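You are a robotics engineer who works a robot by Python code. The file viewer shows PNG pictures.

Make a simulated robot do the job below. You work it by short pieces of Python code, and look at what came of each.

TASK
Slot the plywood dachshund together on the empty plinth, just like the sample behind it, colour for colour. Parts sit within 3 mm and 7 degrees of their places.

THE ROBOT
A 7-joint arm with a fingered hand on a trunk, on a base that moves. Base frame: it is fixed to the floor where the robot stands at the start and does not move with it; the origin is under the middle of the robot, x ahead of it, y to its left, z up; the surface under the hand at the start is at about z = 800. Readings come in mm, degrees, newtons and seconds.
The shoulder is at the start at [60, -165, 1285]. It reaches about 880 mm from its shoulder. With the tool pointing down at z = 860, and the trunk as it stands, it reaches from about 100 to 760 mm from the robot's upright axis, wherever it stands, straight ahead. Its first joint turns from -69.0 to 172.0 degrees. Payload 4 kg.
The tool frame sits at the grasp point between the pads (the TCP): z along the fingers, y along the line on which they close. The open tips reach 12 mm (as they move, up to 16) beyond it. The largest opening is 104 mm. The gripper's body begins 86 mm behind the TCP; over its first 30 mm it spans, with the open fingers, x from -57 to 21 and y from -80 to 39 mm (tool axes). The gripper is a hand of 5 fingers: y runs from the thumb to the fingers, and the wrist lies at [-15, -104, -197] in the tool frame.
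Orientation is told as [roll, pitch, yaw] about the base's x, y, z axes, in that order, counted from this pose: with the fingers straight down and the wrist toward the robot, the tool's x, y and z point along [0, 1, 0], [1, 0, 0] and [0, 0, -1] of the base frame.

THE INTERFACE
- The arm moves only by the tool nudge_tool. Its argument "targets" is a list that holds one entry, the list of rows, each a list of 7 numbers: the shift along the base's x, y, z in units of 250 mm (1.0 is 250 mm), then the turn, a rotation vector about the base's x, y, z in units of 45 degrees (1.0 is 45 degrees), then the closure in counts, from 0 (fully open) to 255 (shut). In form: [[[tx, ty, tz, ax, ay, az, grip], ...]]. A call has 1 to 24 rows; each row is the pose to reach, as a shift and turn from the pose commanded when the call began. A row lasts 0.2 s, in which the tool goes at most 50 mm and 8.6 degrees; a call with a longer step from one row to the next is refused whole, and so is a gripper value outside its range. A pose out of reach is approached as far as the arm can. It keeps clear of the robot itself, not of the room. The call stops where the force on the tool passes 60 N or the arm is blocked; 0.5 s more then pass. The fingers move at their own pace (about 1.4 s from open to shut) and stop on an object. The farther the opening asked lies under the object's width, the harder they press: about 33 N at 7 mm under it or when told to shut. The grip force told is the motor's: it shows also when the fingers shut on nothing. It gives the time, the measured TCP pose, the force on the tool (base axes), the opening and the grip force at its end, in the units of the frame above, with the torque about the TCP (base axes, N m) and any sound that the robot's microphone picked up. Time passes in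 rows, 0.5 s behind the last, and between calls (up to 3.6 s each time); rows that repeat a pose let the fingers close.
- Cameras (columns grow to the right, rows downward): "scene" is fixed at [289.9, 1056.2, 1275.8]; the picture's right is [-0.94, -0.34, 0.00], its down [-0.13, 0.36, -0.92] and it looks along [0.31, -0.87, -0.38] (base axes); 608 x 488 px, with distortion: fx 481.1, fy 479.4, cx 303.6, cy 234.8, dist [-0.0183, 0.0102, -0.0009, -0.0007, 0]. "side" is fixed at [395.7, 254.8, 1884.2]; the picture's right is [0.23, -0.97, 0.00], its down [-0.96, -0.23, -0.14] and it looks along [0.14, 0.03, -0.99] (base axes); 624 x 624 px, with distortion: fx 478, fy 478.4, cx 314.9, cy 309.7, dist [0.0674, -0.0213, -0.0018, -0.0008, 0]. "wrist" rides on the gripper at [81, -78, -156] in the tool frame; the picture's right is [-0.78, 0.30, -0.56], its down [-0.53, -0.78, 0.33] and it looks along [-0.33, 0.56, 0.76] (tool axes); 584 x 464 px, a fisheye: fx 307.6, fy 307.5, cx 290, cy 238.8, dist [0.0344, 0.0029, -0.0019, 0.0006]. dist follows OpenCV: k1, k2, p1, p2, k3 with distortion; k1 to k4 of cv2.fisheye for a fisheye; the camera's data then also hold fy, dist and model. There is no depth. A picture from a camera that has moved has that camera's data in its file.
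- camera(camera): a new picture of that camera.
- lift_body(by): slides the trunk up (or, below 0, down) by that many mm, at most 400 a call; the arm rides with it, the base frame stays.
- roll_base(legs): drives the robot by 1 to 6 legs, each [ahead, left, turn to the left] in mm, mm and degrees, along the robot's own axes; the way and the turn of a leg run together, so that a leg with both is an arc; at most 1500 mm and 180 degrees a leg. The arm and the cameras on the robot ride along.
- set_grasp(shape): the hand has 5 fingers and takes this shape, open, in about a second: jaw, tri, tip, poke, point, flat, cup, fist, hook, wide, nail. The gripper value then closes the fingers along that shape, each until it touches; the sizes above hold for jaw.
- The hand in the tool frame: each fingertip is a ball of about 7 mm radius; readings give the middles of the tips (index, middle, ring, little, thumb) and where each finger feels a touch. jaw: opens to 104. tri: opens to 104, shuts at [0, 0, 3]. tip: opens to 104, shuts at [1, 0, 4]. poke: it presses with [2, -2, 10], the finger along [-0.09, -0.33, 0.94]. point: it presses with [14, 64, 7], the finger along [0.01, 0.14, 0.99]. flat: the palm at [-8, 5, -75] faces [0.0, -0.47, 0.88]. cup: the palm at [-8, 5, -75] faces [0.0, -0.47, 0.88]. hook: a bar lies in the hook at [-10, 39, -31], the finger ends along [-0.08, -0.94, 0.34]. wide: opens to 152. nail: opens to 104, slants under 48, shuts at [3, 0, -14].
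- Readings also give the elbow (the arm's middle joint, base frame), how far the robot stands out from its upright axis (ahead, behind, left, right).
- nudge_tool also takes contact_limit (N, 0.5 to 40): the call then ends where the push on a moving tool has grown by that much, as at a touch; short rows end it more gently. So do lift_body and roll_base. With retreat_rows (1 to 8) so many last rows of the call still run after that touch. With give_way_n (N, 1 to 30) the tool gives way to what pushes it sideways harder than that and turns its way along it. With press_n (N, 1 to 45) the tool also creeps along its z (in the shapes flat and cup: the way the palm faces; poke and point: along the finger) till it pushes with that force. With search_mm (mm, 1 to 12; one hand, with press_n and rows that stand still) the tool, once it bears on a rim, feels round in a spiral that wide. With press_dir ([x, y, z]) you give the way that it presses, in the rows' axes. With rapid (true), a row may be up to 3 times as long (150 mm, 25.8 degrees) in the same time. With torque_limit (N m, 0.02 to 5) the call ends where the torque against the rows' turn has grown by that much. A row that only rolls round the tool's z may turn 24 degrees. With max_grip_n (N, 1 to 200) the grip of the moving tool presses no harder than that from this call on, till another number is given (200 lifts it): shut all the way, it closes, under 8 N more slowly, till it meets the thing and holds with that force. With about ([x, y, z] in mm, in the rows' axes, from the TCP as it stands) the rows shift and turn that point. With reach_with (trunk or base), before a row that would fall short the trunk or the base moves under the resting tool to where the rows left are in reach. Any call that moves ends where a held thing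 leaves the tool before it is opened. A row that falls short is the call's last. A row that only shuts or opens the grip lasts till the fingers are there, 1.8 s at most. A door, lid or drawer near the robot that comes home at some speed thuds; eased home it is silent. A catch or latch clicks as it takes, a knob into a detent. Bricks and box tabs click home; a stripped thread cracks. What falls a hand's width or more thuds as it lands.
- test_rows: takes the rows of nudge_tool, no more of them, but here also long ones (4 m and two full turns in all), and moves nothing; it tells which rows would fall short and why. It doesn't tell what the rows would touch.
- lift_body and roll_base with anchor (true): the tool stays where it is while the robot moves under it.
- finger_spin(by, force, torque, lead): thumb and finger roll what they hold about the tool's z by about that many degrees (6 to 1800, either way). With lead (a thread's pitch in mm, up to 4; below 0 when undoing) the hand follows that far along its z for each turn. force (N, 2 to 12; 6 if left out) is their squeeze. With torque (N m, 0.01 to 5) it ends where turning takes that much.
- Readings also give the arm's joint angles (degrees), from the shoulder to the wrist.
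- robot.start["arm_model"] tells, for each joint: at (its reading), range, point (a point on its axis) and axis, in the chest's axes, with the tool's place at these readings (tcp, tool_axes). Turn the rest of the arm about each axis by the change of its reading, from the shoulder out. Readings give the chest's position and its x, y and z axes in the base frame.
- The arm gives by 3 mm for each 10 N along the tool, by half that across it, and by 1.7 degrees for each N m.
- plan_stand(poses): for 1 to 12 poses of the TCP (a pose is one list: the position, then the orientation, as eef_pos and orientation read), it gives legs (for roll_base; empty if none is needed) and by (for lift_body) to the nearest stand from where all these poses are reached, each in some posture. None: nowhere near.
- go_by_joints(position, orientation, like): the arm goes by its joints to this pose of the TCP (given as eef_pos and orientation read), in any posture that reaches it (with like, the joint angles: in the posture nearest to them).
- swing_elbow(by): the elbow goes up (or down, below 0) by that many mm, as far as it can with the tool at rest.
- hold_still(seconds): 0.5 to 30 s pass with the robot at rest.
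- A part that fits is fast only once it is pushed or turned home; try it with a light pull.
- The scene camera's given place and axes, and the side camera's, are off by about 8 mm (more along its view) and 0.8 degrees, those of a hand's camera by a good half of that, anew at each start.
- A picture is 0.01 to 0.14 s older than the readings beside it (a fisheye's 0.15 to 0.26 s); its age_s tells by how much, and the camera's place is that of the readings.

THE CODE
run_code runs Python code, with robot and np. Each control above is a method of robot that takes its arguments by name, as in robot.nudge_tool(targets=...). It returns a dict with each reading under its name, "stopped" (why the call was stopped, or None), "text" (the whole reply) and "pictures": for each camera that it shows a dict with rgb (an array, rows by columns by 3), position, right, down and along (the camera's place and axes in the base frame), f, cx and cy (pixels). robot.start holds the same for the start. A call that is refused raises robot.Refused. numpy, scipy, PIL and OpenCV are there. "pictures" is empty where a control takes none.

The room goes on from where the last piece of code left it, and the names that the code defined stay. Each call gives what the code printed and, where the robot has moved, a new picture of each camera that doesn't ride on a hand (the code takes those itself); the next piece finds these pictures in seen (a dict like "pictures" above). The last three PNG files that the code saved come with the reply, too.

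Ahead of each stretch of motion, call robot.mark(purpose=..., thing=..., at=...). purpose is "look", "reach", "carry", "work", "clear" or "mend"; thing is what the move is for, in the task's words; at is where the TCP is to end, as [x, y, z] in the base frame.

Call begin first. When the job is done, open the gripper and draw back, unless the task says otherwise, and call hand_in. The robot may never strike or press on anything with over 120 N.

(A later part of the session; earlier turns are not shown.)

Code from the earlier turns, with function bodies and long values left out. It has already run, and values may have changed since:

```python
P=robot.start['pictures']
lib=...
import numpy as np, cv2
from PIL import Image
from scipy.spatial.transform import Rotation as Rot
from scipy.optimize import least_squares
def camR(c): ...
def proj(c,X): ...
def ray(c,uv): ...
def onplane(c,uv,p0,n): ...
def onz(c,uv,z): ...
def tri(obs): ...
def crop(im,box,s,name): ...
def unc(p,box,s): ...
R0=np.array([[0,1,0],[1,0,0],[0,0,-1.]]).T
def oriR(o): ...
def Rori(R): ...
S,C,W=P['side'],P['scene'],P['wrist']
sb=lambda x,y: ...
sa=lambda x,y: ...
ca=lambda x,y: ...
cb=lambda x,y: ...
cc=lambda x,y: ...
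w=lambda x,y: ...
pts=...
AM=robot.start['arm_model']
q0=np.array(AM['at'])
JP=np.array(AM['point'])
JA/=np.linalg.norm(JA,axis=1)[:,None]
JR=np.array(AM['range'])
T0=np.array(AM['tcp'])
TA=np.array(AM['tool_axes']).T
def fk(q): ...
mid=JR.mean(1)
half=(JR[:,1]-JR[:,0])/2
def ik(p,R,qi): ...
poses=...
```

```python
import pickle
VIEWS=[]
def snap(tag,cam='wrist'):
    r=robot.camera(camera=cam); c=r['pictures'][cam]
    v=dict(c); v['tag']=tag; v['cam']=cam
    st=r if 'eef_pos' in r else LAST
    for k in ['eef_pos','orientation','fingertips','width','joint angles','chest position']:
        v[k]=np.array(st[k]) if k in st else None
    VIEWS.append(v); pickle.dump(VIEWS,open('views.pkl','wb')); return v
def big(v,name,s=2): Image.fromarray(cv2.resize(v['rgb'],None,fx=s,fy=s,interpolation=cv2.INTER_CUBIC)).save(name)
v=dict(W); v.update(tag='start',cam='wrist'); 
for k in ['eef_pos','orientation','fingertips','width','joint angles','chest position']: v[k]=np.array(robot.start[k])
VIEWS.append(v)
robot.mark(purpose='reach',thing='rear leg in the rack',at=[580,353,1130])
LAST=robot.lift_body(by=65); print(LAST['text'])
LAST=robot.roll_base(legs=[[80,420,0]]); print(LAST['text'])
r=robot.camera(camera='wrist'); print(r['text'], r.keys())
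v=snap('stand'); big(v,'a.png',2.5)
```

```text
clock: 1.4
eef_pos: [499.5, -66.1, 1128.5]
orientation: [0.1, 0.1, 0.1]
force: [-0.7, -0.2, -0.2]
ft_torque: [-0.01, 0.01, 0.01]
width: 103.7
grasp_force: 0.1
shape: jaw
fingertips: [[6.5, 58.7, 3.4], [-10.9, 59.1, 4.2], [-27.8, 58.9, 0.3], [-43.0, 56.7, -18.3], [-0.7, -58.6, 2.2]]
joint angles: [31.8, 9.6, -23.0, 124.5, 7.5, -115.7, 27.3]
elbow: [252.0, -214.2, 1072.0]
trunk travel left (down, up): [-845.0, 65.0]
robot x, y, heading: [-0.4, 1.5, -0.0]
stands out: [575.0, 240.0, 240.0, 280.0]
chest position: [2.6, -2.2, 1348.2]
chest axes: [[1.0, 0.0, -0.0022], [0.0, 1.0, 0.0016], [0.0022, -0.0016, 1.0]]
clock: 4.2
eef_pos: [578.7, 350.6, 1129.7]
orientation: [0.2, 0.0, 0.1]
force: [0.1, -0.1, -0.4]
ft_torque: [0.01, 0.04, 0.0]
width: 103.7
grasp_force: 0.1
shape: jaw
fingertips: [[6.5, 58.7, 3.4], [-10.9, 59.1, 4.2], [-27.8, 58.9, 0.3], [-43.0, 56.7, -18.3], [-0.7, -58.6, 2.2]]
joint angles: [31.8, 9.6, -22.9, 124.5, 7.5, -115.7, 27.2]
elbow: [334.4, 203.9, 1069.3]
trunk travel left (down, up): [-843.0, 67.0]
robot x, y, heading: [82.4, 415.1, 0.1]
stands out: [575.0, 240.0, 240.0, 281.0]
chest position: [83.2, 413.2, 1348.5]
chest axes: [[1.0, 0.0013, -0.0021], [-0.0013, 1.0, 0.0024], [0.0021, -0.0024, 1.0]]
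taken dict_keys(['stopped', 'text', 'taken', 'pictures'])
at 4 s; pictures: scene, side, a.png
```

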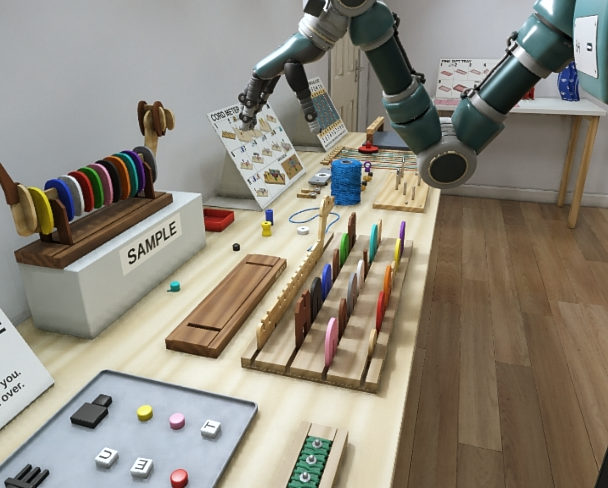

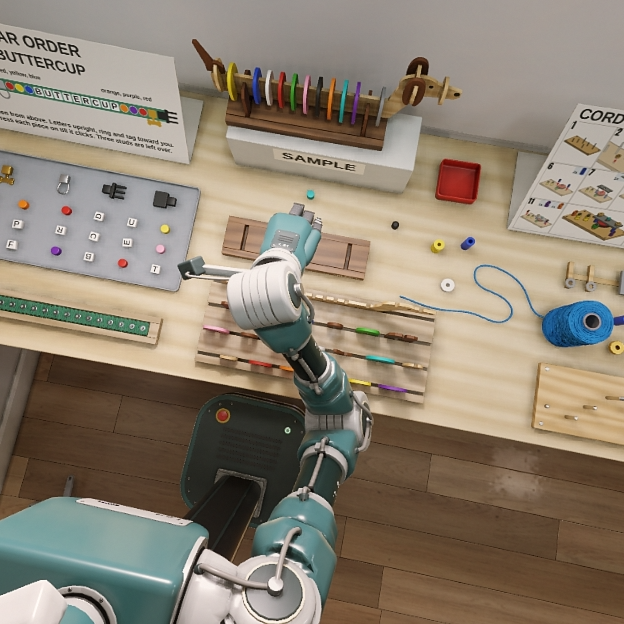

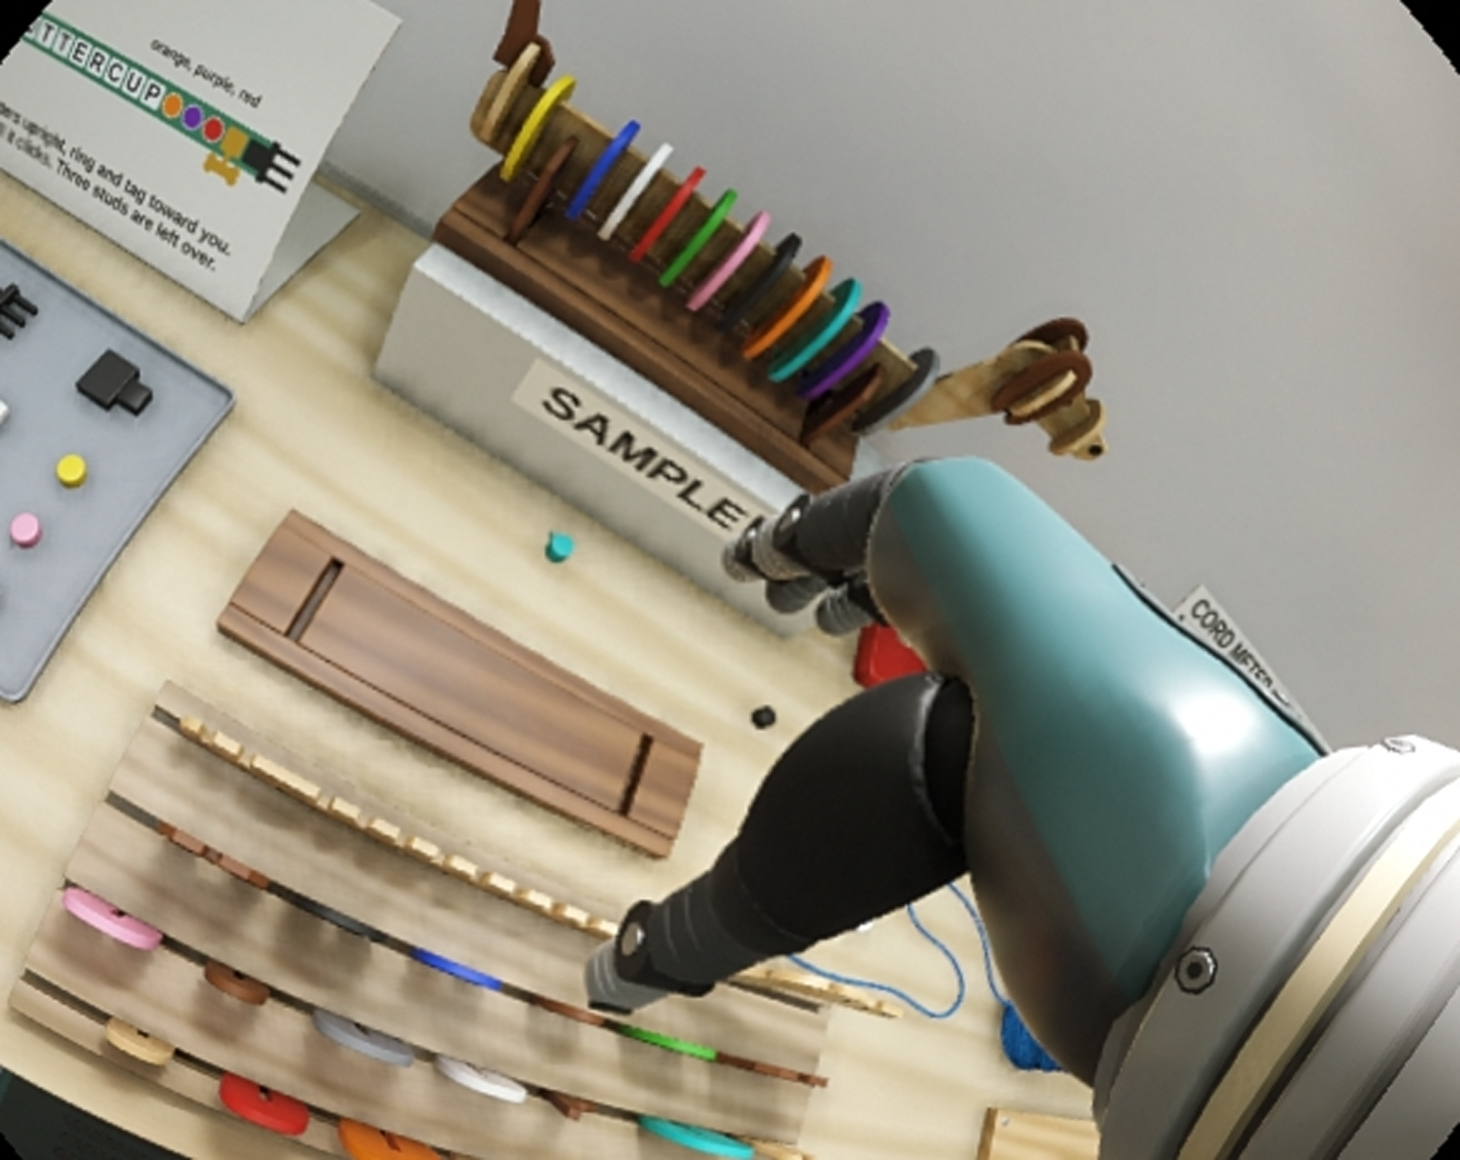

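```python
lib2=r'''
def brief(r):
    print('t',r['clock'],'pos',np.array(r['eef_pos']),'ori',np.array(r['orientation']),'F',np.array(r['force']),'T',np.array(r['ft_torque']),'w',r['width'],'gf',r['grasp_force'],'stop',r['stopped'])
    ex={k:r[k] for k in r if k not in ('stopped','text','clock','eef_pos','orientation','force','ft_torque','width','grasp_force','shape','fingertips','joint angles','elbow','trunk travel left (down, up)','robot x, y, heading','stands out','chest position','chest axes','pictures')}
    print('   q',np.round(r['joint angles']).astype(int).tolist(),'elbow',np.round(r['elbow']).astype(int).tolist(),'trunk',r['trunk travel left (down, up)'][1],ex)
CMD={}
def resync(r=None):
    r=r or LAST
    CMD['p']=np.array(r['eef_pos'],float); CMD['R']=oriR(r['orientation'])
def torows(seq):
    return [[float(x) for x in np.r_[(p-CMD['p'])/250,Rot.from_matrix(R@CMD['R'].T).as_rotvec(degrees=True)/45,g]] for p,R,g in seq]
def run(seq,quiet=False,**kw):
    global LAST
    r=robot.nudge_tool(targets=[torows(seq)],**kw); LAST=r
    CMD['g']=seq[-1][2]
    if r['stopped'] or any(k in kw for k in('press_n','give_way_n')): resync(r)
    else: CMD['p']=np.array(seq[-1][0],float); CMD['R']=seq[-1][1]
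    if not quiet: brief(r); print('   cmd',CMD['p'],Rori(CMD['R']))
    return r
def path(wps,v=42.,w=8.0,rnd=25.,ease=True):
    """wps: list of (p,R,g); rounded corners, eased ends"""
    from scipy.spatial.transform import Slerp
    from scipy.ndimage import gaussian_filter1d
    Ps=[CMD['p']]+[np.array(a[0],float) for a in wps]; Rs=[CMD['R']]+[a[1] for a in wps]; Gs=[CMD['g']]+[a[2] for a in wps]
    T=[0]
    for i in range(1,len(Ps)):
        d=np.linalg.norm(Ps[i]-Ps[i-1]); a=np.degrees(Rot.from_matrix(Rs[i]@Rs[i-1].T).magnitude())
        T.append(T[-1]+max(d/v,a/w,1e-3))
    T=np.array(T); tt=np.linspace(0,T[-1],801); dt=tt[1]
    rv=np.array([Rot.from_matrix(R@Rs[0].T).as_rotvec() for R in Rs])
    A=np.c_[np.array(Ps),rv,Gs]; D=np.stack([np.interp(tt,T,A[:,k]) for k in range(7)],1)
    if len(Ps)>2 and rnd>0:
        n=800; pad=np.r_[2*D[0]-D[:0:-1],D,2*D[-1]-D[-2::-1]]
        D=gaussian_filter1d(pad,min(rnd/v*0.5/dt,150),axis=0)[n:2*n+1]; D[0]=A[0]; D[-1]=A[-1]
    N=int(np.ceil(T[-1]+(1.2 if ease else 0)))
    wts=np.ones(N)
    if ease and N>=3: wts[0]=.5; wts[-1]=.3
    s=np.cumsum(wts)/wts.sum()*T[-1]
    out=[]
    for x in s:
        d=np.array([np.interp(x,tt,D[:,k]) for k in range(7)])
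        out.append((d[:3],Rot.from_rotvec(d[3:6]).as_matrix()@Rs[0],float(np.clip(d[6],0,255))))
    return out
def go(wps,v=42.,w=8.0,rnd=25.,**kw):
    seq=path(wps,v,w,rnd)
    while len(seq)>24:
        r=run(seq[:24],**kw); seq=seq[24:]
        if r['stopped']: return r
    return run(seq,**kw)
def check(wps,**kw):
    seq=path(wps,**kw); r=robot.test_rows(targets=[torows(seq[:24])]); print(len(seq),r['text'])
def yawR(y,pitch=0,roll=0): return oriR([roll,pitch,y])
'''
open('lib2.py','w').write(lib2); exec(lib2)
v=VIEWS[-1]; Rt=oriR(v['orientation']); print(Rt.T@(v['position']-v['eef_pos']), camR(v)@Rt)
v=VIEWS[0]; Rt=oriR(v['orientation']); print(Rt.T@(v['position']-v['eef_pos']), camR(v)@Rt)
resync(); CMD['g']=0
robot.mark(purpose='reach',thing='rear leg in the rack',at=[505,452,1000])
LAST=robot.set_grasp(shape='tri'); print(LAST['fingertips'],LAST['width'])
check([([500,452,1000],yawR(2.4),160)])
r=go([([500,452,1000],yawR(2.4),160)]); print(r['fingertips'])
v=snap('aboveLegA'); big(v,'a.png',2.5)
```

```text
[  80.68  -76.66 -155.92] [[-0.78  0.3  -0.56]
 [-0.53 -0.78  0.33]
 [-0.34  0.55  0.76]]
[  82.71  -77.66 -155.96] [[-0.78  0.29 -0.56]
 [-0.53 -0.78  0.33]
 [-0.34  0.55  0.76]]
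[[8.3, 58.8, 3.7], [-9.0, 59.2, 4.3], [-24.9, -7.2, -52.7], [-36.6, -10.3, -55.9], [-0.7, -58.6, 2.2]] 102.2
6 every row is in reach
fingertips at the last pose, as now bent (base frame): [[557.0, 463.0, 998.0], [559.0, 446.0, 997.0], [494.0, 427.0, 1054.0], [491.0, 415.0, 1057.0], [441.0, 450.0, 999.0]]
t 7.4 pos [ 501.   453.1 1000.6] ori [-0.1  0.3  2.4] F [-0.3 -0.2 -0.4] T [ 0.03 -0.01  0.01] w 37.1 gf 0.2 stop None
   q [18, 11, -48, 124, -6, -101, 46] elbow [252, 201, 1034] trunk 67.0 {"joints allow a turn about the tool's z of": [40.0, -260.0]}
   cmd [ 500.  452. 1000.] [0.  0.  2.4]
[[8.3, 26.0, 3.9], [-9.2, 25.9, 3.6], [-25.1, -6.9, -55.2], [-36.4, -8.0, -61.1], [0.3, -27.0, 2.4]]
at 7 s; pictures: scene, side, a.png
```

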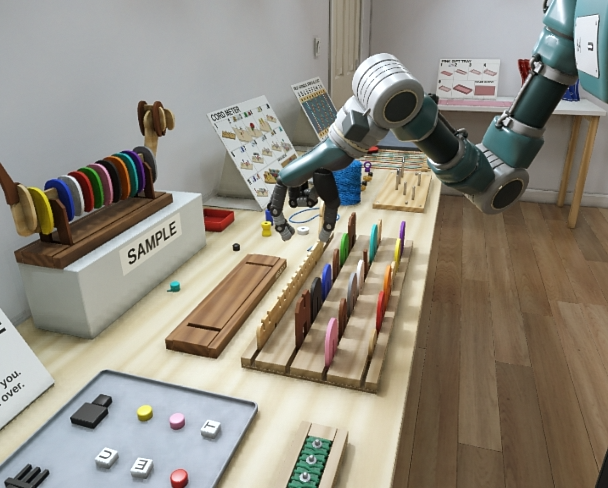

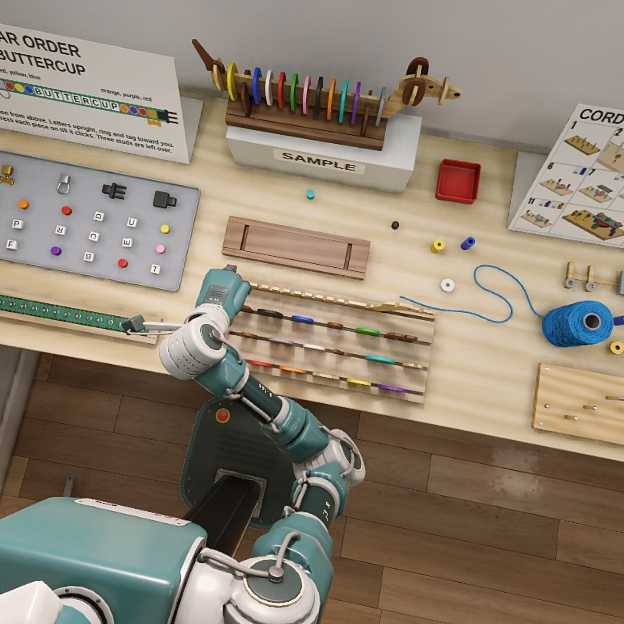

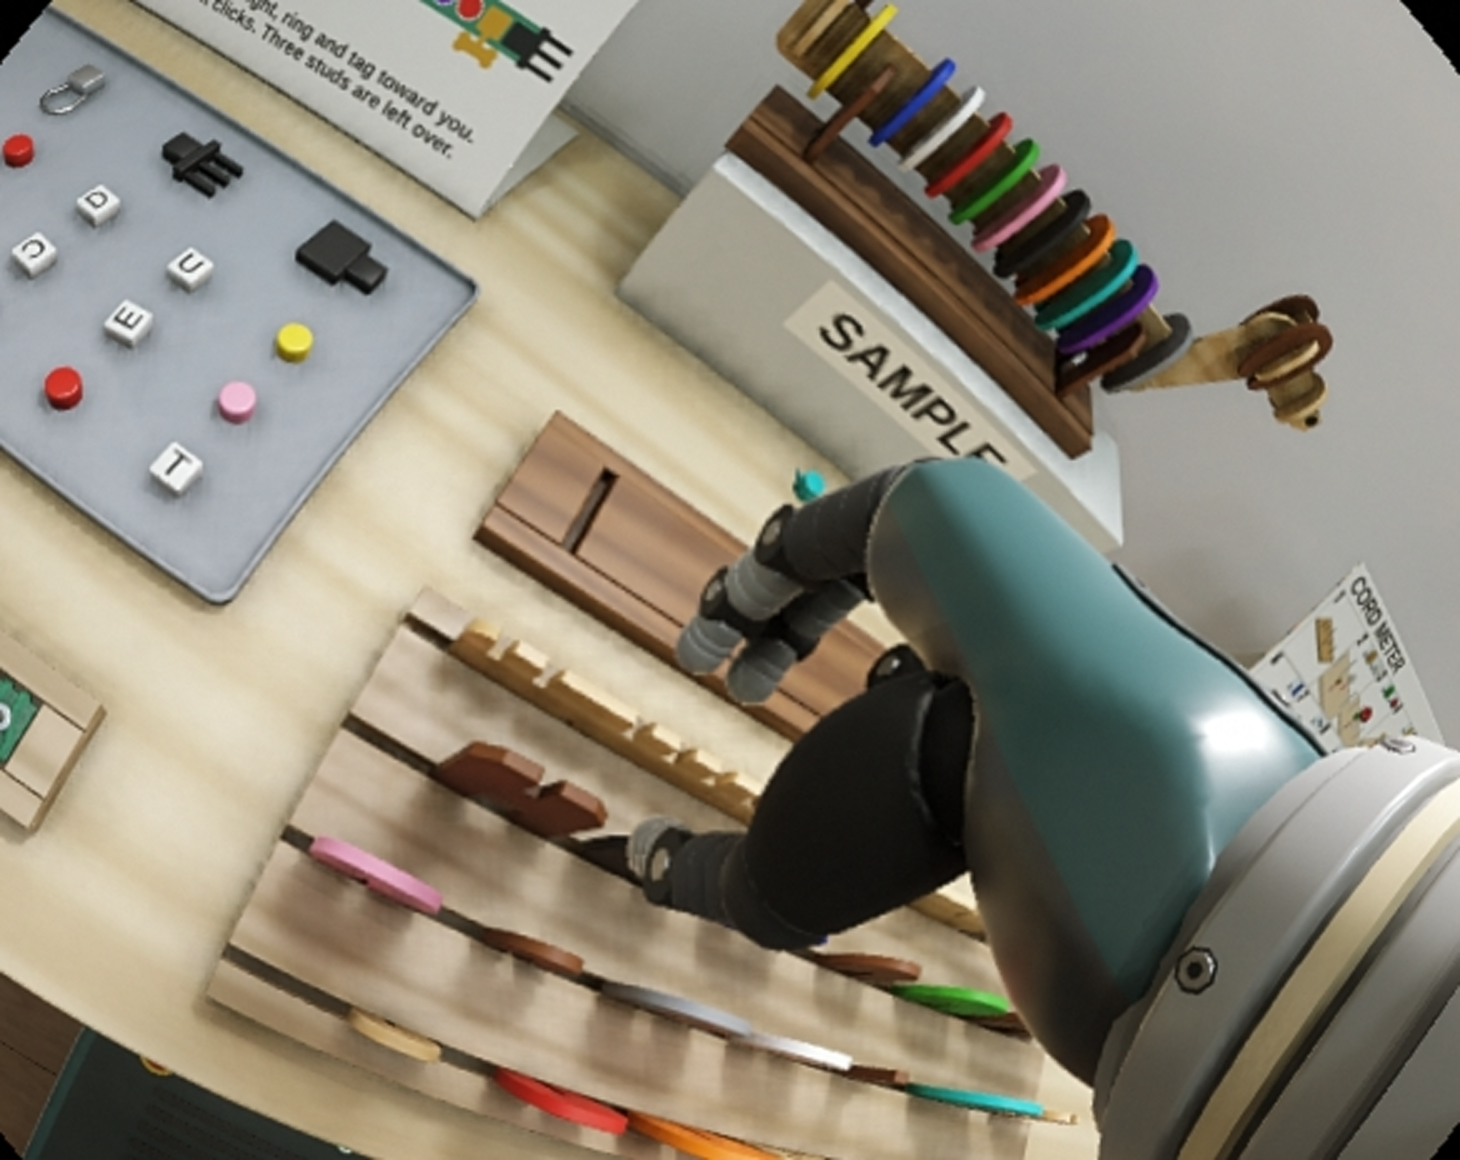

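```python
V0,V1,V2=VIEWS
w25=lambda x,y:unc((x,y),(0,0),2.5)
OBS={
'pFL':[('S',sb(247,78)),('C',cb(107,768)),(1,w25(293,511)),(2,w25(557,411))],
'pNL':[('S',sb(209,258)),('C',cb(464,830)),(1,w25(218,616)),(2,w25(476,528))],
'pFR':[('S',sb(952,207)),('C',cb(684,172)),(0,w(223,229)),(1,w25(703,744))],
'sLf':[('S',sb(336,126)),('C',cb(267,660)),(1,w25(338,561)),(2,w25(613,470))],
'sLn':[('S',sb(312,250)),('C',cb(495,700)),(1,w25(294,640)),(2,w25(571,550))],
'sRf':[('S',sb(851,217)),('C',cb(673,228)),(0,w(169,211)),(1,w25(649,735))],
'sRn':[('S',sb(828,348)),('C',cb(862,252)),(0,w(123,256)),(1,w25(626,815))],
'rFL':[('S',sb(172,358)),('C',ca(67,1068)),(1,w25(167,681)),(2,w25(425,587))],
'rNL':[('S',sb(75,803)),('C',ca(884,1220)),(1,w25(8,1012)),(2,w25(207,996))],
'rNR':[('S',sb(1217,1016)),('C',ca(1097,364)),(0,w(178,748))],
'wb':[('S',sb(1339,425)),('C',ca(437,291)),(0,w(376,414))],
'yb':[('S',sb(1296,221)),('C',ca(217,259)),(0,w(391,301))],
'teal':[('S',sa(653,866)),('C',cb(175,375)),(0,w(154,100)),(1,w25(560,545)),(2,w25(811,483))],
'ystud':[('S',np.array([164.5,228.3])),('C',np.array([144.3,409.5])),(1,w25(71,467)),(2,w25(294,340))],
'nose':[('S',sa(1384,373)),(1,w25(1096,449)),(2,w25(1315,419))],
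'boxNLb':[('S',sa(281,717)),(1,w25(373,377)),(2,w25(617,293)),(0,w(62,20))],
'boxNLt':[('S',sa(231,581)),(1,w25(414,267)),(2,w25(714,166)),('C',cc(388,962))],
'spNR':[('S',sa(1015,622)),('C',cc(860,568)),(2,w25(1088,440))],
}
def adj(c,d):
    c=dict(c); R=camR(c); c['position']=c['position']+R.T@d[:3]
    R=Rot.from_rotvec(np.radians(d[3:6])).as_matrix()@R; c['right'],c['down'],c['along']=R; return c
names=list(OBS)
base={'S':S,'C':C,0:V0,1:V1,2:V2}
X0=np.array([tri([(base[a],uv) for a,uv in OBS[n]])[0] for n in names])
def cams(x):
    d={'S':adj(S,x[0:6]),'C':adj(C,x[6:12])}
    for i in range(3): d[i]=adj(VIEWS[i],x[12:18])
    return d
def f(x):
    cs=cams(x); X=x[18:].reshape(-1,3); r=[]
    for n,Xi in zip(names,X):
        for a,uv in OBS[n]: r+=list((proj(cs[a],Xi)[0]-uv)/0.6)
    r+=list(x[:12]/np.tile([6,6,10,.6,.6,.6],2))+list(x[12:18]/[3.5,3.5,5,.4,.4,.4])
    return np.array(r)
s=least_squares(f,np.r_[np.zeros(18),X0.ravel()],loss='soft_l1'); x=s.x
print(x[:18].reshape(3,6)); print(np.sqrt(np.diag(np.linalg.inv(s.jac.T@s.jac)))[:18].reshape(3,6))
cs=cams(x)
for n,Xi in zip(names,x[18:].reshape(-1,3)): print(n,Xi,[(a,round(float(np.linalg.norm(proj(cs[a],Xi)[0]-uv)),1)) for a,uv in OBS[n]])
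CAL={'side':x[:6],'scene':x[6:12],'wrist':x[12:18]}
def overlay(c,polys,box,s,name=None,cols=None):
    x0,y0,x1,y1=box
    im=cv2.resize(c['rgb'][y0:y1,x0:x1],None,fx=s,fy=s,interpolation=cv2.INTER_CUBIC).copy()
    for i,p in enumerate(polys):
        uv=(proj(c,p)-[x0,y0]+.5)*s-.5
        col=cols[i] if cols else (0,255,0)
        if len(uv)==1: cv2.circle(im,tuple(int(a) for a in np.round(uv[0]*16)),40,col,-1,cv2.LINE_AA,4)
        else: cv2.polylines(im,[np.round(uv*16).astype(np.int32)],False,col,1,cv2.LINE_AA,4)
    if name: Image.fromarray(im).save(name)
    return im
def ball(c,X,r):
    d=X-c['position']; d/=np.linalg.norm(d); a=np.cross(d,[0.3,0.2,1]); a/=np.linalg.norm(a); b=np.cross(d,a); t=np.linspace(0,2*np.pi,40)
    return X+r*(np.outer(np.cos(t),a)+np.outer(np.sin(t),b))
Rt=oriR(V2['orientation']); tips=V2['eef_pos']+V2['fingertips']@Rt.T
cS=adj(seen['scene'],CAL['scene'])
a=overlay(cs[2],[ball(cs[2],t,7) for t in tips]+[ball(V2,t,.3) for t in tips],(220,190,380,390),5)
b=overlay(cS,[ball(cS,t,7) for t in tips],(255,130,380,255),8)
Image.fromarray(np.hstack([a,b])).save('a.png')
```

```text
[[ -0.07   1.01  -0.56   0.52   0.64  -0.4 ]
 [  2.83   8.12 -14.38   0.57  -0.14   0.16]
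 [ -0.12   2.62  -7.72  -0.51   0.84  -0.55]]
[[5.01 5.2  6.17 0.35 0.3  0.14]
 [4.77 6.1  6.52 0.29 0.23 0.37]
 [3.23 3.92 6.97 0.29 0.27 0.13]]
pFL [703.73 541.99 818.61] [('S', 0.4), ('C', 0.1), (1, 1.6), (2, 0.8)]
pNL [614.64 537.64 820.27] [('S', 0.9), ('C', 0.4), (1, 1.5), (2, 3.5)]
pFR [715.81 213.97 821.54] [('S', 0.4), ('C', 0.3), (0, 0.4), (1, 0.6)]
sLf [689.79 496.4  822.59] [('S', 0.2), ('C', 0.0), (1, 0.9), (2, 1.0)]
sLn [630.76 492.6  822.39] [('S', 0.3), ('C', 0.1), (1, 1.5), (2, 0.8)]
sRf [698.64 257.65 825.66] [('S', 0.4), ('C', 0.3), (0, 0.3), (1, 0.5)]
sRn [639.25 252.91 827.1 ] [('S', 0.8), ('C', 0.9), (0, 1.1), (1, 0.8)]
rFL [568.3  543.51 819.12] [('S', 0.1), ('C', 0.2), (1, 1.2), (2, 0.6)]
rNL [363.35 533.36 821.83] [('S', 0.3), ('C', 0.1), (1, 4.1), (2, 0.6)]
rNR [386.52  25.91 826.85] [('S', 0.4), ('C', 0.6), (0, 0.1)]
wb [656.28  22.1  817.43] [('S', 0.1), ('C', 0.4), (0, 0.2)]
yb [738.51  63.14 836.91] [('S', 0.2), ('C', 0.2), (0, 0.2)]
teal [796.95 373.96 815.93] [('S', 0.8), ('C', 0.2), (0, 1.2), (1, 1.1), (2, 2.1)]
ystud [640.91 680.55 815.1 ] [('S', 0.4), ('C', 0.1), (1, 0.4), (2, 0.4)]
nose [ 922.55  133.03 1090.51] [('S', 0.3), (1, 1.1), (2, 0.4)]
boxNLb [831.93 560.79 808.68] [('S', 0.1), (1, 0.7), (2, 0.7), (0, 0.8)]
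boxNLt [838.04 560.68 925.95] [('S', 0.7), (1, 1.1), (2, 1.7), ('C', 0.6)]
spNR [880.77 237.81 949.72] [('S', 0.6), ('C', 0.9), (2, 2.9)]
at 7 s; pictures: a.png
```

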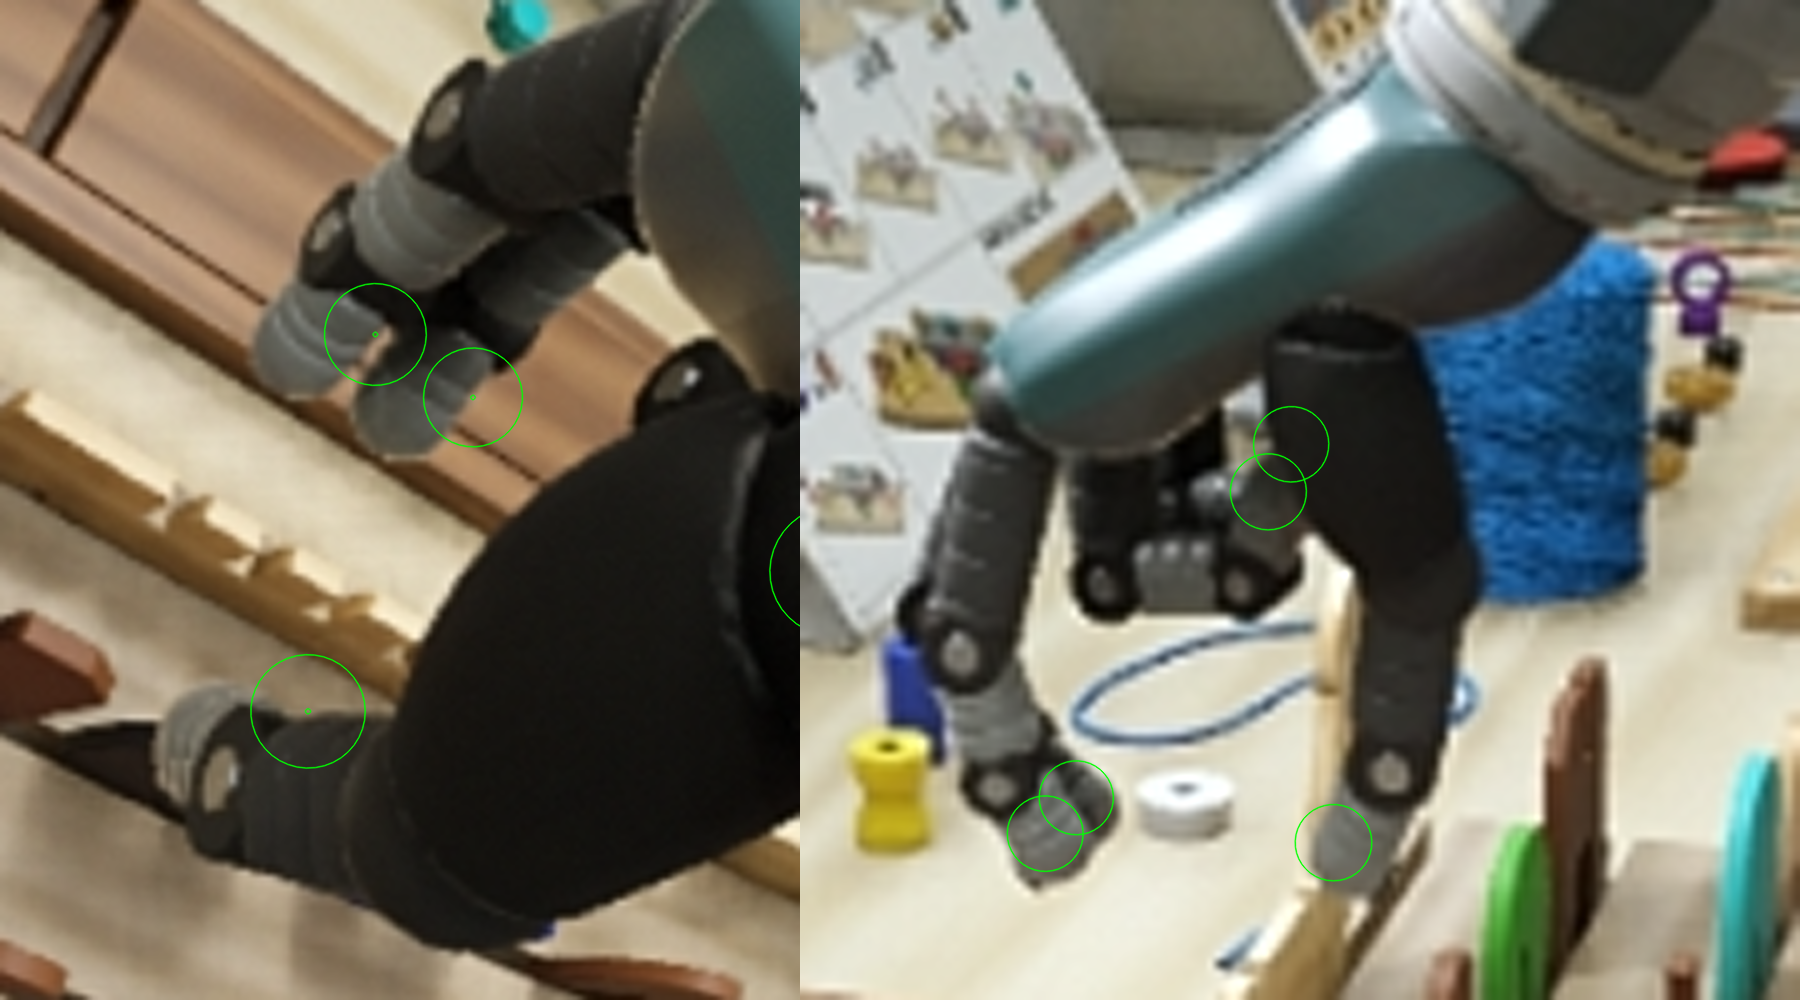

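```python
tipobs=[(2,tips[0],unc((305,345),(220,190),5),1.0),(2,tips[1],unc((405,405),(220,190),5),1.0),(2,tips[4],unc((213,738),(220,190),5),1.0)]
idx={n:i for i,n in enumerate(names)}
def f2(x):
    r=list(f(x)); cs=cams(x); X=x[18:].reshape(-1,3); z=lambda n:X[idx[n],2]
    for a,t,uv,sg in tipobs: r+=list((proj(cs[a],t)[0]-uv)/sg)
    for a,b in [('pFL','pNL'),('pFL','pFR'),('sLf','sLn'),('sLf','sRf'),('sLf','sRn'),('rFL','rNL'),('rFL','rNR')]: r.append((z(a)-z(b))/0.3)
    return np.array(r)
s=least_squares(f2,x,loss='soft_l1'); x=s.x
print(x[:18].reshape(3,6)); print(np.sqrt(np.diag(np.linalg.inv(s.jac.T@s.jac)))[:18].reshape(3,6))
cs=cams(x)
for n,Xi in zip(names,x[18:].reshape(-1,3)): print(n,Xi,[(a,round(float(np.linalg.norm(proj(cs[a],Xi)[0]-uv)),1)) for a,uv in OBS[n]])
for a,t,uv,sg in tipobs: print(proj(cs[a],t)[0]-uv)
CAL={'side':x[:6],'scene':x[6:12],'wrist':x[12:18]}
crop(V2['rgb'],(150,150,310,350),7,'a.png')
```

```text
[[ 3.5   1.34  0.95  0.22  0.31 -0.37]
 [ 4.1   1.67 -1.13  0.79  0.16 -0.33]
 [10.14  2.01  0.1  -0.58  0.98 -0.57]]
[[5.29 4.92 2.88 0.28 0.28 0.13]
 [3.05 3.35 2.94 0.18 0.18 0.27]
 [0.94 1.13 2.6  0.26 0.23 0.12]]
pFL [710.24 533.24 821.05] [('S', 0.2), ('C', 0.2), (1, 2.0), (2, 0.6)]
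pNL [621.97 528.52 821.07] [('S', 0.8), ('C', 0.7), (1, 1.5), (2, 3.5)]
pFR [723.68 205.35 821.06] [('S', 0.3), ('C', 0.3), (0, 0.5), (1, 0.5)]
sLf [696.44 487.77 824.77] [('S', 0.3), ('C', 0.2), (1, 1.2), (2, 0.9)]
sLn [637.46 484.11 824.71] [('S', 0.1), ('C', 0.4), (1, 2.0), (2, 0.7)]
sRf [706.57 248.93 824.82] [('S', 0.3), ('C', 0.0), (0, 0.6), (1, 0.5)]
sRn [647.19 243.93 824.81] [('S', 1.0), ('C', 0.3), (0, 2.0), (1, 1.0)]
rFL [575.42 534.55 821.12] [('S', 0.3), ('C', 0.4), (1, 1.4), (2, 0.6)]
rNL [371.23 524.26 821.15] [('S', 0.2), ('C', 0.2), (1, 4.4), (2, 0.6)]
rNR [394.04  16.62 821.16] [('S', 0.4), ('C', 0.5), (0, 0.1)]
wb [664.91  13.11 815.22] [('S', 0.2), ('C', 0.3), (0, 0.1)]
yb [746.79  54.31 835.73] [('S', 0.3), ('C', 0.3), (0, 0.4)]
teal [804.13 365.32 817.13] [('S', 0.8), ('C', 0.3), (0, 0.9), (1, 1.2), (2, 2.6)]
ystud [647.86 670.83 817.18] [('S', 0.6), ('C', 0.2), (1, 0.4), (2, 0.6)]
nose [ 930.08  125.02 1089.95] [('S', 0.4), (1, 1.4), (2, 0.2)]
boxNLb [839.11 552.08 809.43] [('S', 0.2), (1, 0.8), (2, 0.7), (0, 0.9)]
boxNLt [843.41 551.63 928.58] [('S', 0.8), (1, 1.5), (2, 1.1), ('C', 0.3)]
spNR [887.55 229.81 950.85] [('S', 0.5), ('C', 1.5), (2, 3.4)]
[-0.76 -0.23]
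[-0.06  0.82]
[ 1.7  -0.41]
at 7 s; pictures: a.png
```

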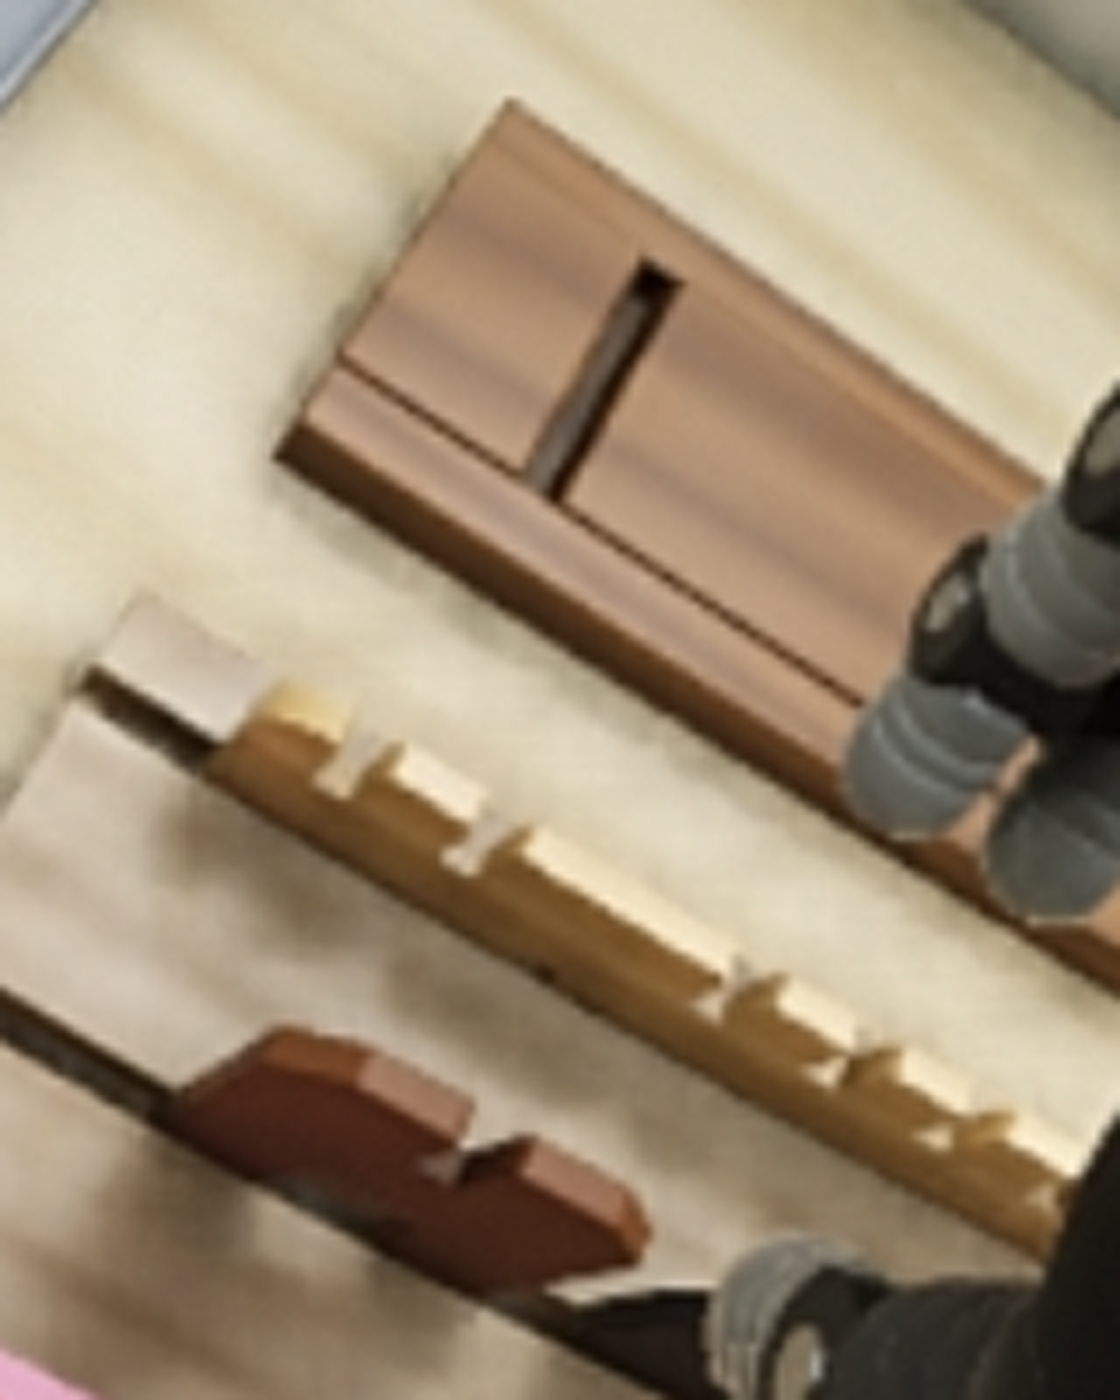

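```python
lib3=r'''
from scipy.ndimage import map_coordinates, gaussian_filter
from scipy.spatial import cKDTree
from matplotlib.path import Path as MPath
'''
try: exec(lib3); print('mpl ok')
except Exception as e: print(e)
lib3=r'''
from scipy.ndimage import map_coordinates, gaussian_filter
from scipy.spatial import cKDTree
def inpoly(poly,pts):
    x,y=pts[:,0][:,None],pts[:,1][:,None]; a=poly; b=np.roll(poly,-1,0)
    c=((a[:,1]>y)!=(b[:,1]>y))&(x<(b[:,0]-a[:,0])*(y-a[:,1])/(b[:,1]-a[:,1]+1e-12)+a[:,0])
    return c.sum(1)%2==1
def Rz(a): return Rot.from_euler('z',a,degrees=True).as_matrix()
class Prism:
    """poly in (s,h); world = o + A@[s,h,t], |t|<=th/2"""
    def __init__(s,poly,o,A,th,name='',skip=(),use=True,faces=(1,-1),sides=True):
        s.poly=np.array(poly,float); s.o=np.array(o,float); s.A=A; s.th=th; s.name=name; s.skip=skip; s.use=use; s.faces=faces; s.sides=sides
    def W(s,L): return s.o+np.atleast_2d(L)@s.A.T
    def segs(s):
        p=s.poly; q=np.roll(p,-1,0); n=len(p); h=s.th/2
        a=[np.c_[p,np.full(n,h)],np.c_[p,np.full(n,-h)],np.c_[p,np.full(n,-h)]]; b=[np.c_[q,np.full(n,h)],np.c_[q,np.full(n,-h)],np.c_[p,np.full(n,h)]]
        return s.W(np.vstack(a)),s.W(np.vstack(b))
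    def segmask(s):
        p=s.poly; n=len(p); d=np.roll(p,-1,0)-p; d/=np.linalg.norm(d,axis=1)[:,None]+1e-9
        sharp=(d*np.roll(d,1,0)).sum(1)<0.85
        m=np.r_[np.full(n,1 in s.faces),np.full(n,-1 in s.faces),sharp&s.sides]
        for k in s.skip: m[k]=False; m[k+n]=False
        return m
    def hides(s,cam,X,eps=0.35):
        c=(cam-s.o)@s.A; x=(X-s.o)@s.A; d=c-x; L=np.linalg.norm(d,axis=1); d=d/L[:,None]
        lo=np.r_[s.poly.min(0),-s.th/2+0.02]; hi=np.r_[s.poly.max(0),s.th/2-0.02]
        with np.errstate(divide='ignore',invalid='ignore'):
            t1=(lo-x)/d; t2=(hi-x)/d
        t0=np.maximum(np.minimum(t1,t2).max(1),eps); t9=np.minimum(np.maximum(t1,t2).min(1),L)
        out=np.zeros(len(X),bool); k=np.where(t9>t0)[0]
        if len(k):
            for u in (0,.03,.1,.2,.35,.5,.65,.8,.9,1):
                t=t0[k]+(t9[k]-t0[k])*u; out[k]|=inpoly(s.poly,(x[k]+d[k]*t[:,None])[:,:2])
        return out
def plateA(yaw,lean=0,roll=0):
    """plate whose normal is at azimuth yaw; s = horizontal (yaw+90), h = up"""
    B=np.array([[0,1,0],[0,0,1],[1,0,0.]]).T
    return Rz(yaw)@Rot.from_euler('yx',[lean,roll],degrees=True).as_matrix()@B
HM=np.zeros((464,584),np.uint8)
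cv2.fillPoly(HM,[(np.array([[860,560],[880,470],[920,450],[1000,455],[1130,560],[1335,745],[1400,725],[1470,740],[1470,1170],[1085,1170],[1085,1090],[1010,1030],[955,885],[800,960],[740,940],[725,840],[780,735],[860,675],[860,640]])/2.5).astype(np.int32)],1)
yy,xx=np.mgrid[:464,:584]; HM[np.hypot(xx-290,yy-238.8)>335]=1
def handmask(c,base=True):
    m=np.zeros(c['rgb'].shape[:2],np.uint8)
    if c.get('cam')=='wrist':
        m|=HM; ft=c['fingertips']; cw=WC
        for t,roots in ((ft[0],[(308,214),(352,204)]),(ft[1],[(332,240),(352,230)]),(ft[4],[(300,350),(320,350)])):
            uv=proj(cw,t)[0]; far=proj(cw,t+np.array([0,np.sign(t[1])*9,-13]))[0]
            pts=[uv,far]+roots
            for a,b in zip(pts[:-1],pts[1:]): cv2.line(m,tuple(int(k) for k in a),tuple(int(k) for k in b),1,36 if t[1]<0 else 30)
        if ft[2][2]>-30:
            for t in ft[2:4]: cv2.line(m,tuple(int(k) for k in proj(cw,t)[0]),(352,240),1,28)
    for p in c.get('maskpoly',[]): cv2.fillPoly(m,[np.array(p,np.int32)],1)
    m[:4]=1;m[-4:]=1;m[:,:4]=1;m[:,-4:]=1
    return m
def samples(prs,c,step=2.5,sep=1.8):
    """visible edge samples: (prism index, seg index, u)"""
    I=[];X=[];T=[]
    for i,p in enumerate(prs):
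        a,b=p.segs(); m=p.segmask(); ua,ub=proj(c,a),proj(c,b); L=np.linalg.norm(ua-ub,axis=1)
        for j in np.where(m)[0]:
            if not np.isfinite(L[j]) or L[j]>1500: continue
            n=max(1,int(round(L[j]/(step/2.5))))
            u=(np.arange(n)+.5)/n
            I.append(np.c_[np.full(n,i),np.full(n,j),u]); X.append(a[j]+u[:,None]*(b[j]-a[j])); T.append(np.tile((b[j]-a[j])/(np.linalg.norm(b[j]-a[j])+1e-9),(n,1)))
    I=np.vstack(I);X=np.vstack(X);T=np.vstack(T)
    uv=proj(c,X); H,Wd=c['rgb'].shape[:2]
    ok=(uv[:,0]>0)&(uv[:,0]<Wd-1)&(uv[:,1]>0)&(uv[:,1]<H-1)&((X-c['position'])@c['along']>0)
    I,X,T,uv=I[ok],X[ok],T[ok],uv[ok]
    ok=handmask(c)[np.round(uv[:,1]).astype(int),np.round(uv[:,0]).astype(int)]==0
    I,X,T,uv=I[ok],X[ok],T[ok],uv[ok]
    for p in prs:
        ok=~p.hides(c['position'],X); I,X,T,uv=I[ok],X[ok],T[ok],uv[ok]
    t=proj(c,X+0.2*T)-uv; t/=np.linalg.norm(t,axis=1)[:,None]+1e-12; nr=np.c_[-t[:,1],t[:,0]]
    if len(uv)==0: return I,uv,nr,np.zeros(0),uv
    tree=cKDTree(uv); gap=np.full(len(uv),9.)
    for k,nb in enumerate(tree.query_ball_point(uv,6)):
        d=uv[nb]-uv[k]; dn=np.abs(d@nr[k]); dt=np.abs(d@t[k]); m=(dn>0.45)&(dt<1.0)
        if m.any(): gap[k]=dn[m].min()
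    use=np.array([prs[int(i)].use for i in I[:,0]],bool)&(gap>sep)&(np.arange(len(uv))%2==0)
    return I[use],uv[use],nr[use],gap[use],uv
def measure(c,uv,nr,gap,rng=3.,thr=5.):
    if '_im' not in c: c['_im']=gaussian_filter(c['rgb'].astype(float),(0.5,0.5,0))
    im=c['_im']; s=np.arange(-rng-1,rng+1.01,0.25); t=np.c_[nr[:,1],-nr[:,0]]; pr=0
    for k in(-0.8,0,0.8):
        q=uv[:,None]+s[None,:,None]*nr[:,None]+k*t[:,None]
        pr=pr+np.stack([map_coordinates(im[...,ch],[q[...,1],q[...,0]],order=1,mode='nearest') for ch in range(3)],-1)/3
    g=np.linalg.norm(pr[:,4:]-pr[:,:-4],axis=2); ss=s[2:-2]
    pk=np.zeros_like(g,bool); pk[:,1:-1]=(g[:,1:-1]>=g[:,2:])&(g[:,1:-1]>=g[:,:-2])
    sg=np.minimum(rng*0.6,np.maximum(gap*0.4,0.8))
    sc=np.where(pk,np.sqrt(g)*np.exp(-ss[None]**2/(2*sg[:,None]**2)),0); j=np.clip(sc.argmax(1),2,len(ss)-3); r=np.arange(len(j))
    a,b,d=g[r,j-2],g[r,j],g[r,j+2]; off=np.clip(0.5*(a-d)/(a-2*b+d-1e-9),-1,1)*0.5
    return ss[j]+off,np.where((sc.max(1)>0)&(b>thr),np.minimum(1,b/30),0)
def pts_of(prs,I):
    X=np.zeros((len(I),3)); pi=I[:,0].astype(int); sj=I[:,1].astype(int)
    for i in np.unique(pi):
        a,b=prs[i].segs(); m=pi==i; X[m]=a[sj[m]]+I[m,2:3]*(b[sj[m]]-a[sj[m]])
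    return X
def fit(par,free,views,extra=None,rngs=(4,2.5,1.5),sig=0.5,verbose=True,sep=1.8):
    """views: list of (camfn(par), modelfn(par)); free: {name: prior sigma}"""
    par=dict(par); keys=list(free); x0=np.array([par[k] for k in keys],float); sg=np.array([free[k] for k in keys],float); x=x0.copy()
    mk=lambda x:{**par,**dict(zip(keys,x))}
    for rng in rngs:
        p=mk(x); D=[]
        for cf,mf in views:
            c=cf(p); I,uv,nr,gap,_=samples(mf(p),c,sep=sep)
            if len(I)==0: D.append(None); continue
            off,wt=measure(c,uv,nr,gap,rng); k=wt>0
            D.append((I[k],uv[k]+off[k,None]*nr[k],nr[k],wt[k]))
        def res(x,split=False):
            p=mk(x); out=[]; cache={}
            for (cf,mf),d in zip(views,D):
                if d is None or len(d[0])==0: out.append(np.zeros(0)); continue
                if mf not in cache: cache[mf]=mf(p)
                out.append(((proj(cf(p),pts_of(cache[mf],d[0]))-d[1])*d[2]).sum(1))
            if split: return out
            o=[]
            for e,d in zip(out,D):
                if len(e): 
                    z=e/(sig*max(1,rng/2)); o.append(np.sign(z)*np.sqrt(np.log1p(z*z))*d[3]*0.6)
            o.append((x-x0)/sg)
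            if extra: o.append(np.array(extra(p)))
            return np.concatenate(o)
        s=least_squares(res,x,x_scale=np.minimum(sg,1),diff_step=None,max_nfev=12,method='trf',jac=lambda x:njac(res,x)); x=s.x
    sd=np.sqrt(np.diag(np.linalg.inv(s.jac.T@s.jac)))
    if verbose:
        print(' '.join(f'{k}={a:.2f}({b:.2f})' for k,a,b in zip(keys,x,sd)))
        print('  edges n/med:',[(len(e),round(float(np.median(np.abs(e))),2)) for e in res(x,True) if len(e)])
    return mk(x)
def njac(f,x,h=1e-3):
    f0=f(x); J=np.zeros((len(f0),len(x)))
    for i in range(len(x)):
        y=x.copy(); y[i]+=h; J[:,i]=(f(y)-f0)/h
    return J
def show(c,prs,box=None,s=5,name=None,pad=14,only=None):
    _,_,_,_,uv=samples(prs,c,step=2.5)
    if box is None:
        q=uv if only is None else proj(c,np.vstack([prs[i].segs()[0] for i in only]))
        H,Wd=c['rgb'].shape[:2]
        box=(max(0,int(q[:,0].min()-pad)),max(0,int(q[:,1].min()-pad)),min(Wd,int(q[:,0].max()+pad)),min(H,int(q[:,1].max()+pad)))
    x0,y0,x1,y1=box
    im=cv2.resize(c['rgb'][y0:y1,x0:x1],None,fx=s,fy=s,interpolation=cv2.INTER_CUBIC).copy()
    for p in (uv-[x0,y0]+.5)*s-.5: cv2.circle(im,(int(round(p[0]*16)),int(round(p[1]*16))),12,(0,255,0),-1,cv2.LINE_AA,4)
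    if name: Image.fromarray(im).save(name)
    return im
def rect(c,o,e1,e2,r1,r2,s=6,grid=10):
    """picture warped onto plane o+s*e1+h*e2; e1 right, e2 up"""
    a=np.arange(r1[0],r1[1],1/s); b=np.arange(r2[1],r2[0],-1/s); A,B=np.meshgrid(a,b)
    uv=proj(c,np.array(o)+A.reshape(-1,1)*np.array(e1)+B.reshape(-1,1)*np.array(e2)).astype(np.float32)
    im=cv2.remap(c['rgb'],uv[:,0].reshape(A.shape),uv[:,1].reshape(A.shape),cv2.INTER_CUBIC).copy()
    if grid:
        for g in np.arange(np.ceil(r1[0]/grid)*grid,r1[1],grid):
            x=int(round((g-r1[0])*s)); cv2.putText(im,str(int(g)),(x-8,10),0,0.35,(0,0,255),1)
            for h in np.arange(np.ceil(r2[0]/grid)*grid,r2[1],grid): cv2.circle(im,(x,int(round((r2[1]-h)*s))),1,(0,0,255),-1)
        for h in np.arange(np.ceil(r2[0]/grid)*grid,r2[1],grid): cv2.putText(im,str(int(h)),(0,int((r2[1]-h)*s)+4),0,0.35,(0,0,255),1)
    return im
def save(ims,name,axis=1):
    if axis==1:
        H=max(i.shape[0] for i in ims); ims=[np.pad(i,((0,H-i.shape[0]),(0,4),(0,0))) for i in ims]
    else:
        Wd=max(i.shape[1] for i in ims); ims=[np.pad(i,((0,4),(0,Wd-i.shape[1]),(0,0))) for i in ims]
    Image.fromarray(np.concatenate(ims,axis)).save(name)
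'''
open('lib3.py','w').write(lib3); exec(lib3)
Rt=oriR(V2['orientation'])
WN=dict(V2); WN['position']=np.array([81.,-78,-156]); M=camR(V2)@Rt; WN['right'],WN['down'],WN['along']=M
WC=adj(WN,CAL['wrist'])
cs=cams(x)
a=np.radians(2.5); eb=np.array([np.sin(a),-np.cos(a),0]); ea=np.array([np.cos(a),np.sin(a),0]); ez=np.array([0,0,1.])
o=np.array([502,452,800.])
save([rect(cs[2],o,eb,ez,(-50,50),(10,120),7),rect(cs['C'],o,eb,ez,(-50,50),(10,120),7)],'a.png')
save([rect(cs[2],[672,366,824],eb,ea,(-180,-60),(-60,60),6),rect(cs[1],[672,366,824],eb,ea,(-180,-60),(-60,60),6)],'b.png')
```

```text
No module named 'matplotlib'
at 7 s; pictures: a.png, b.png
```

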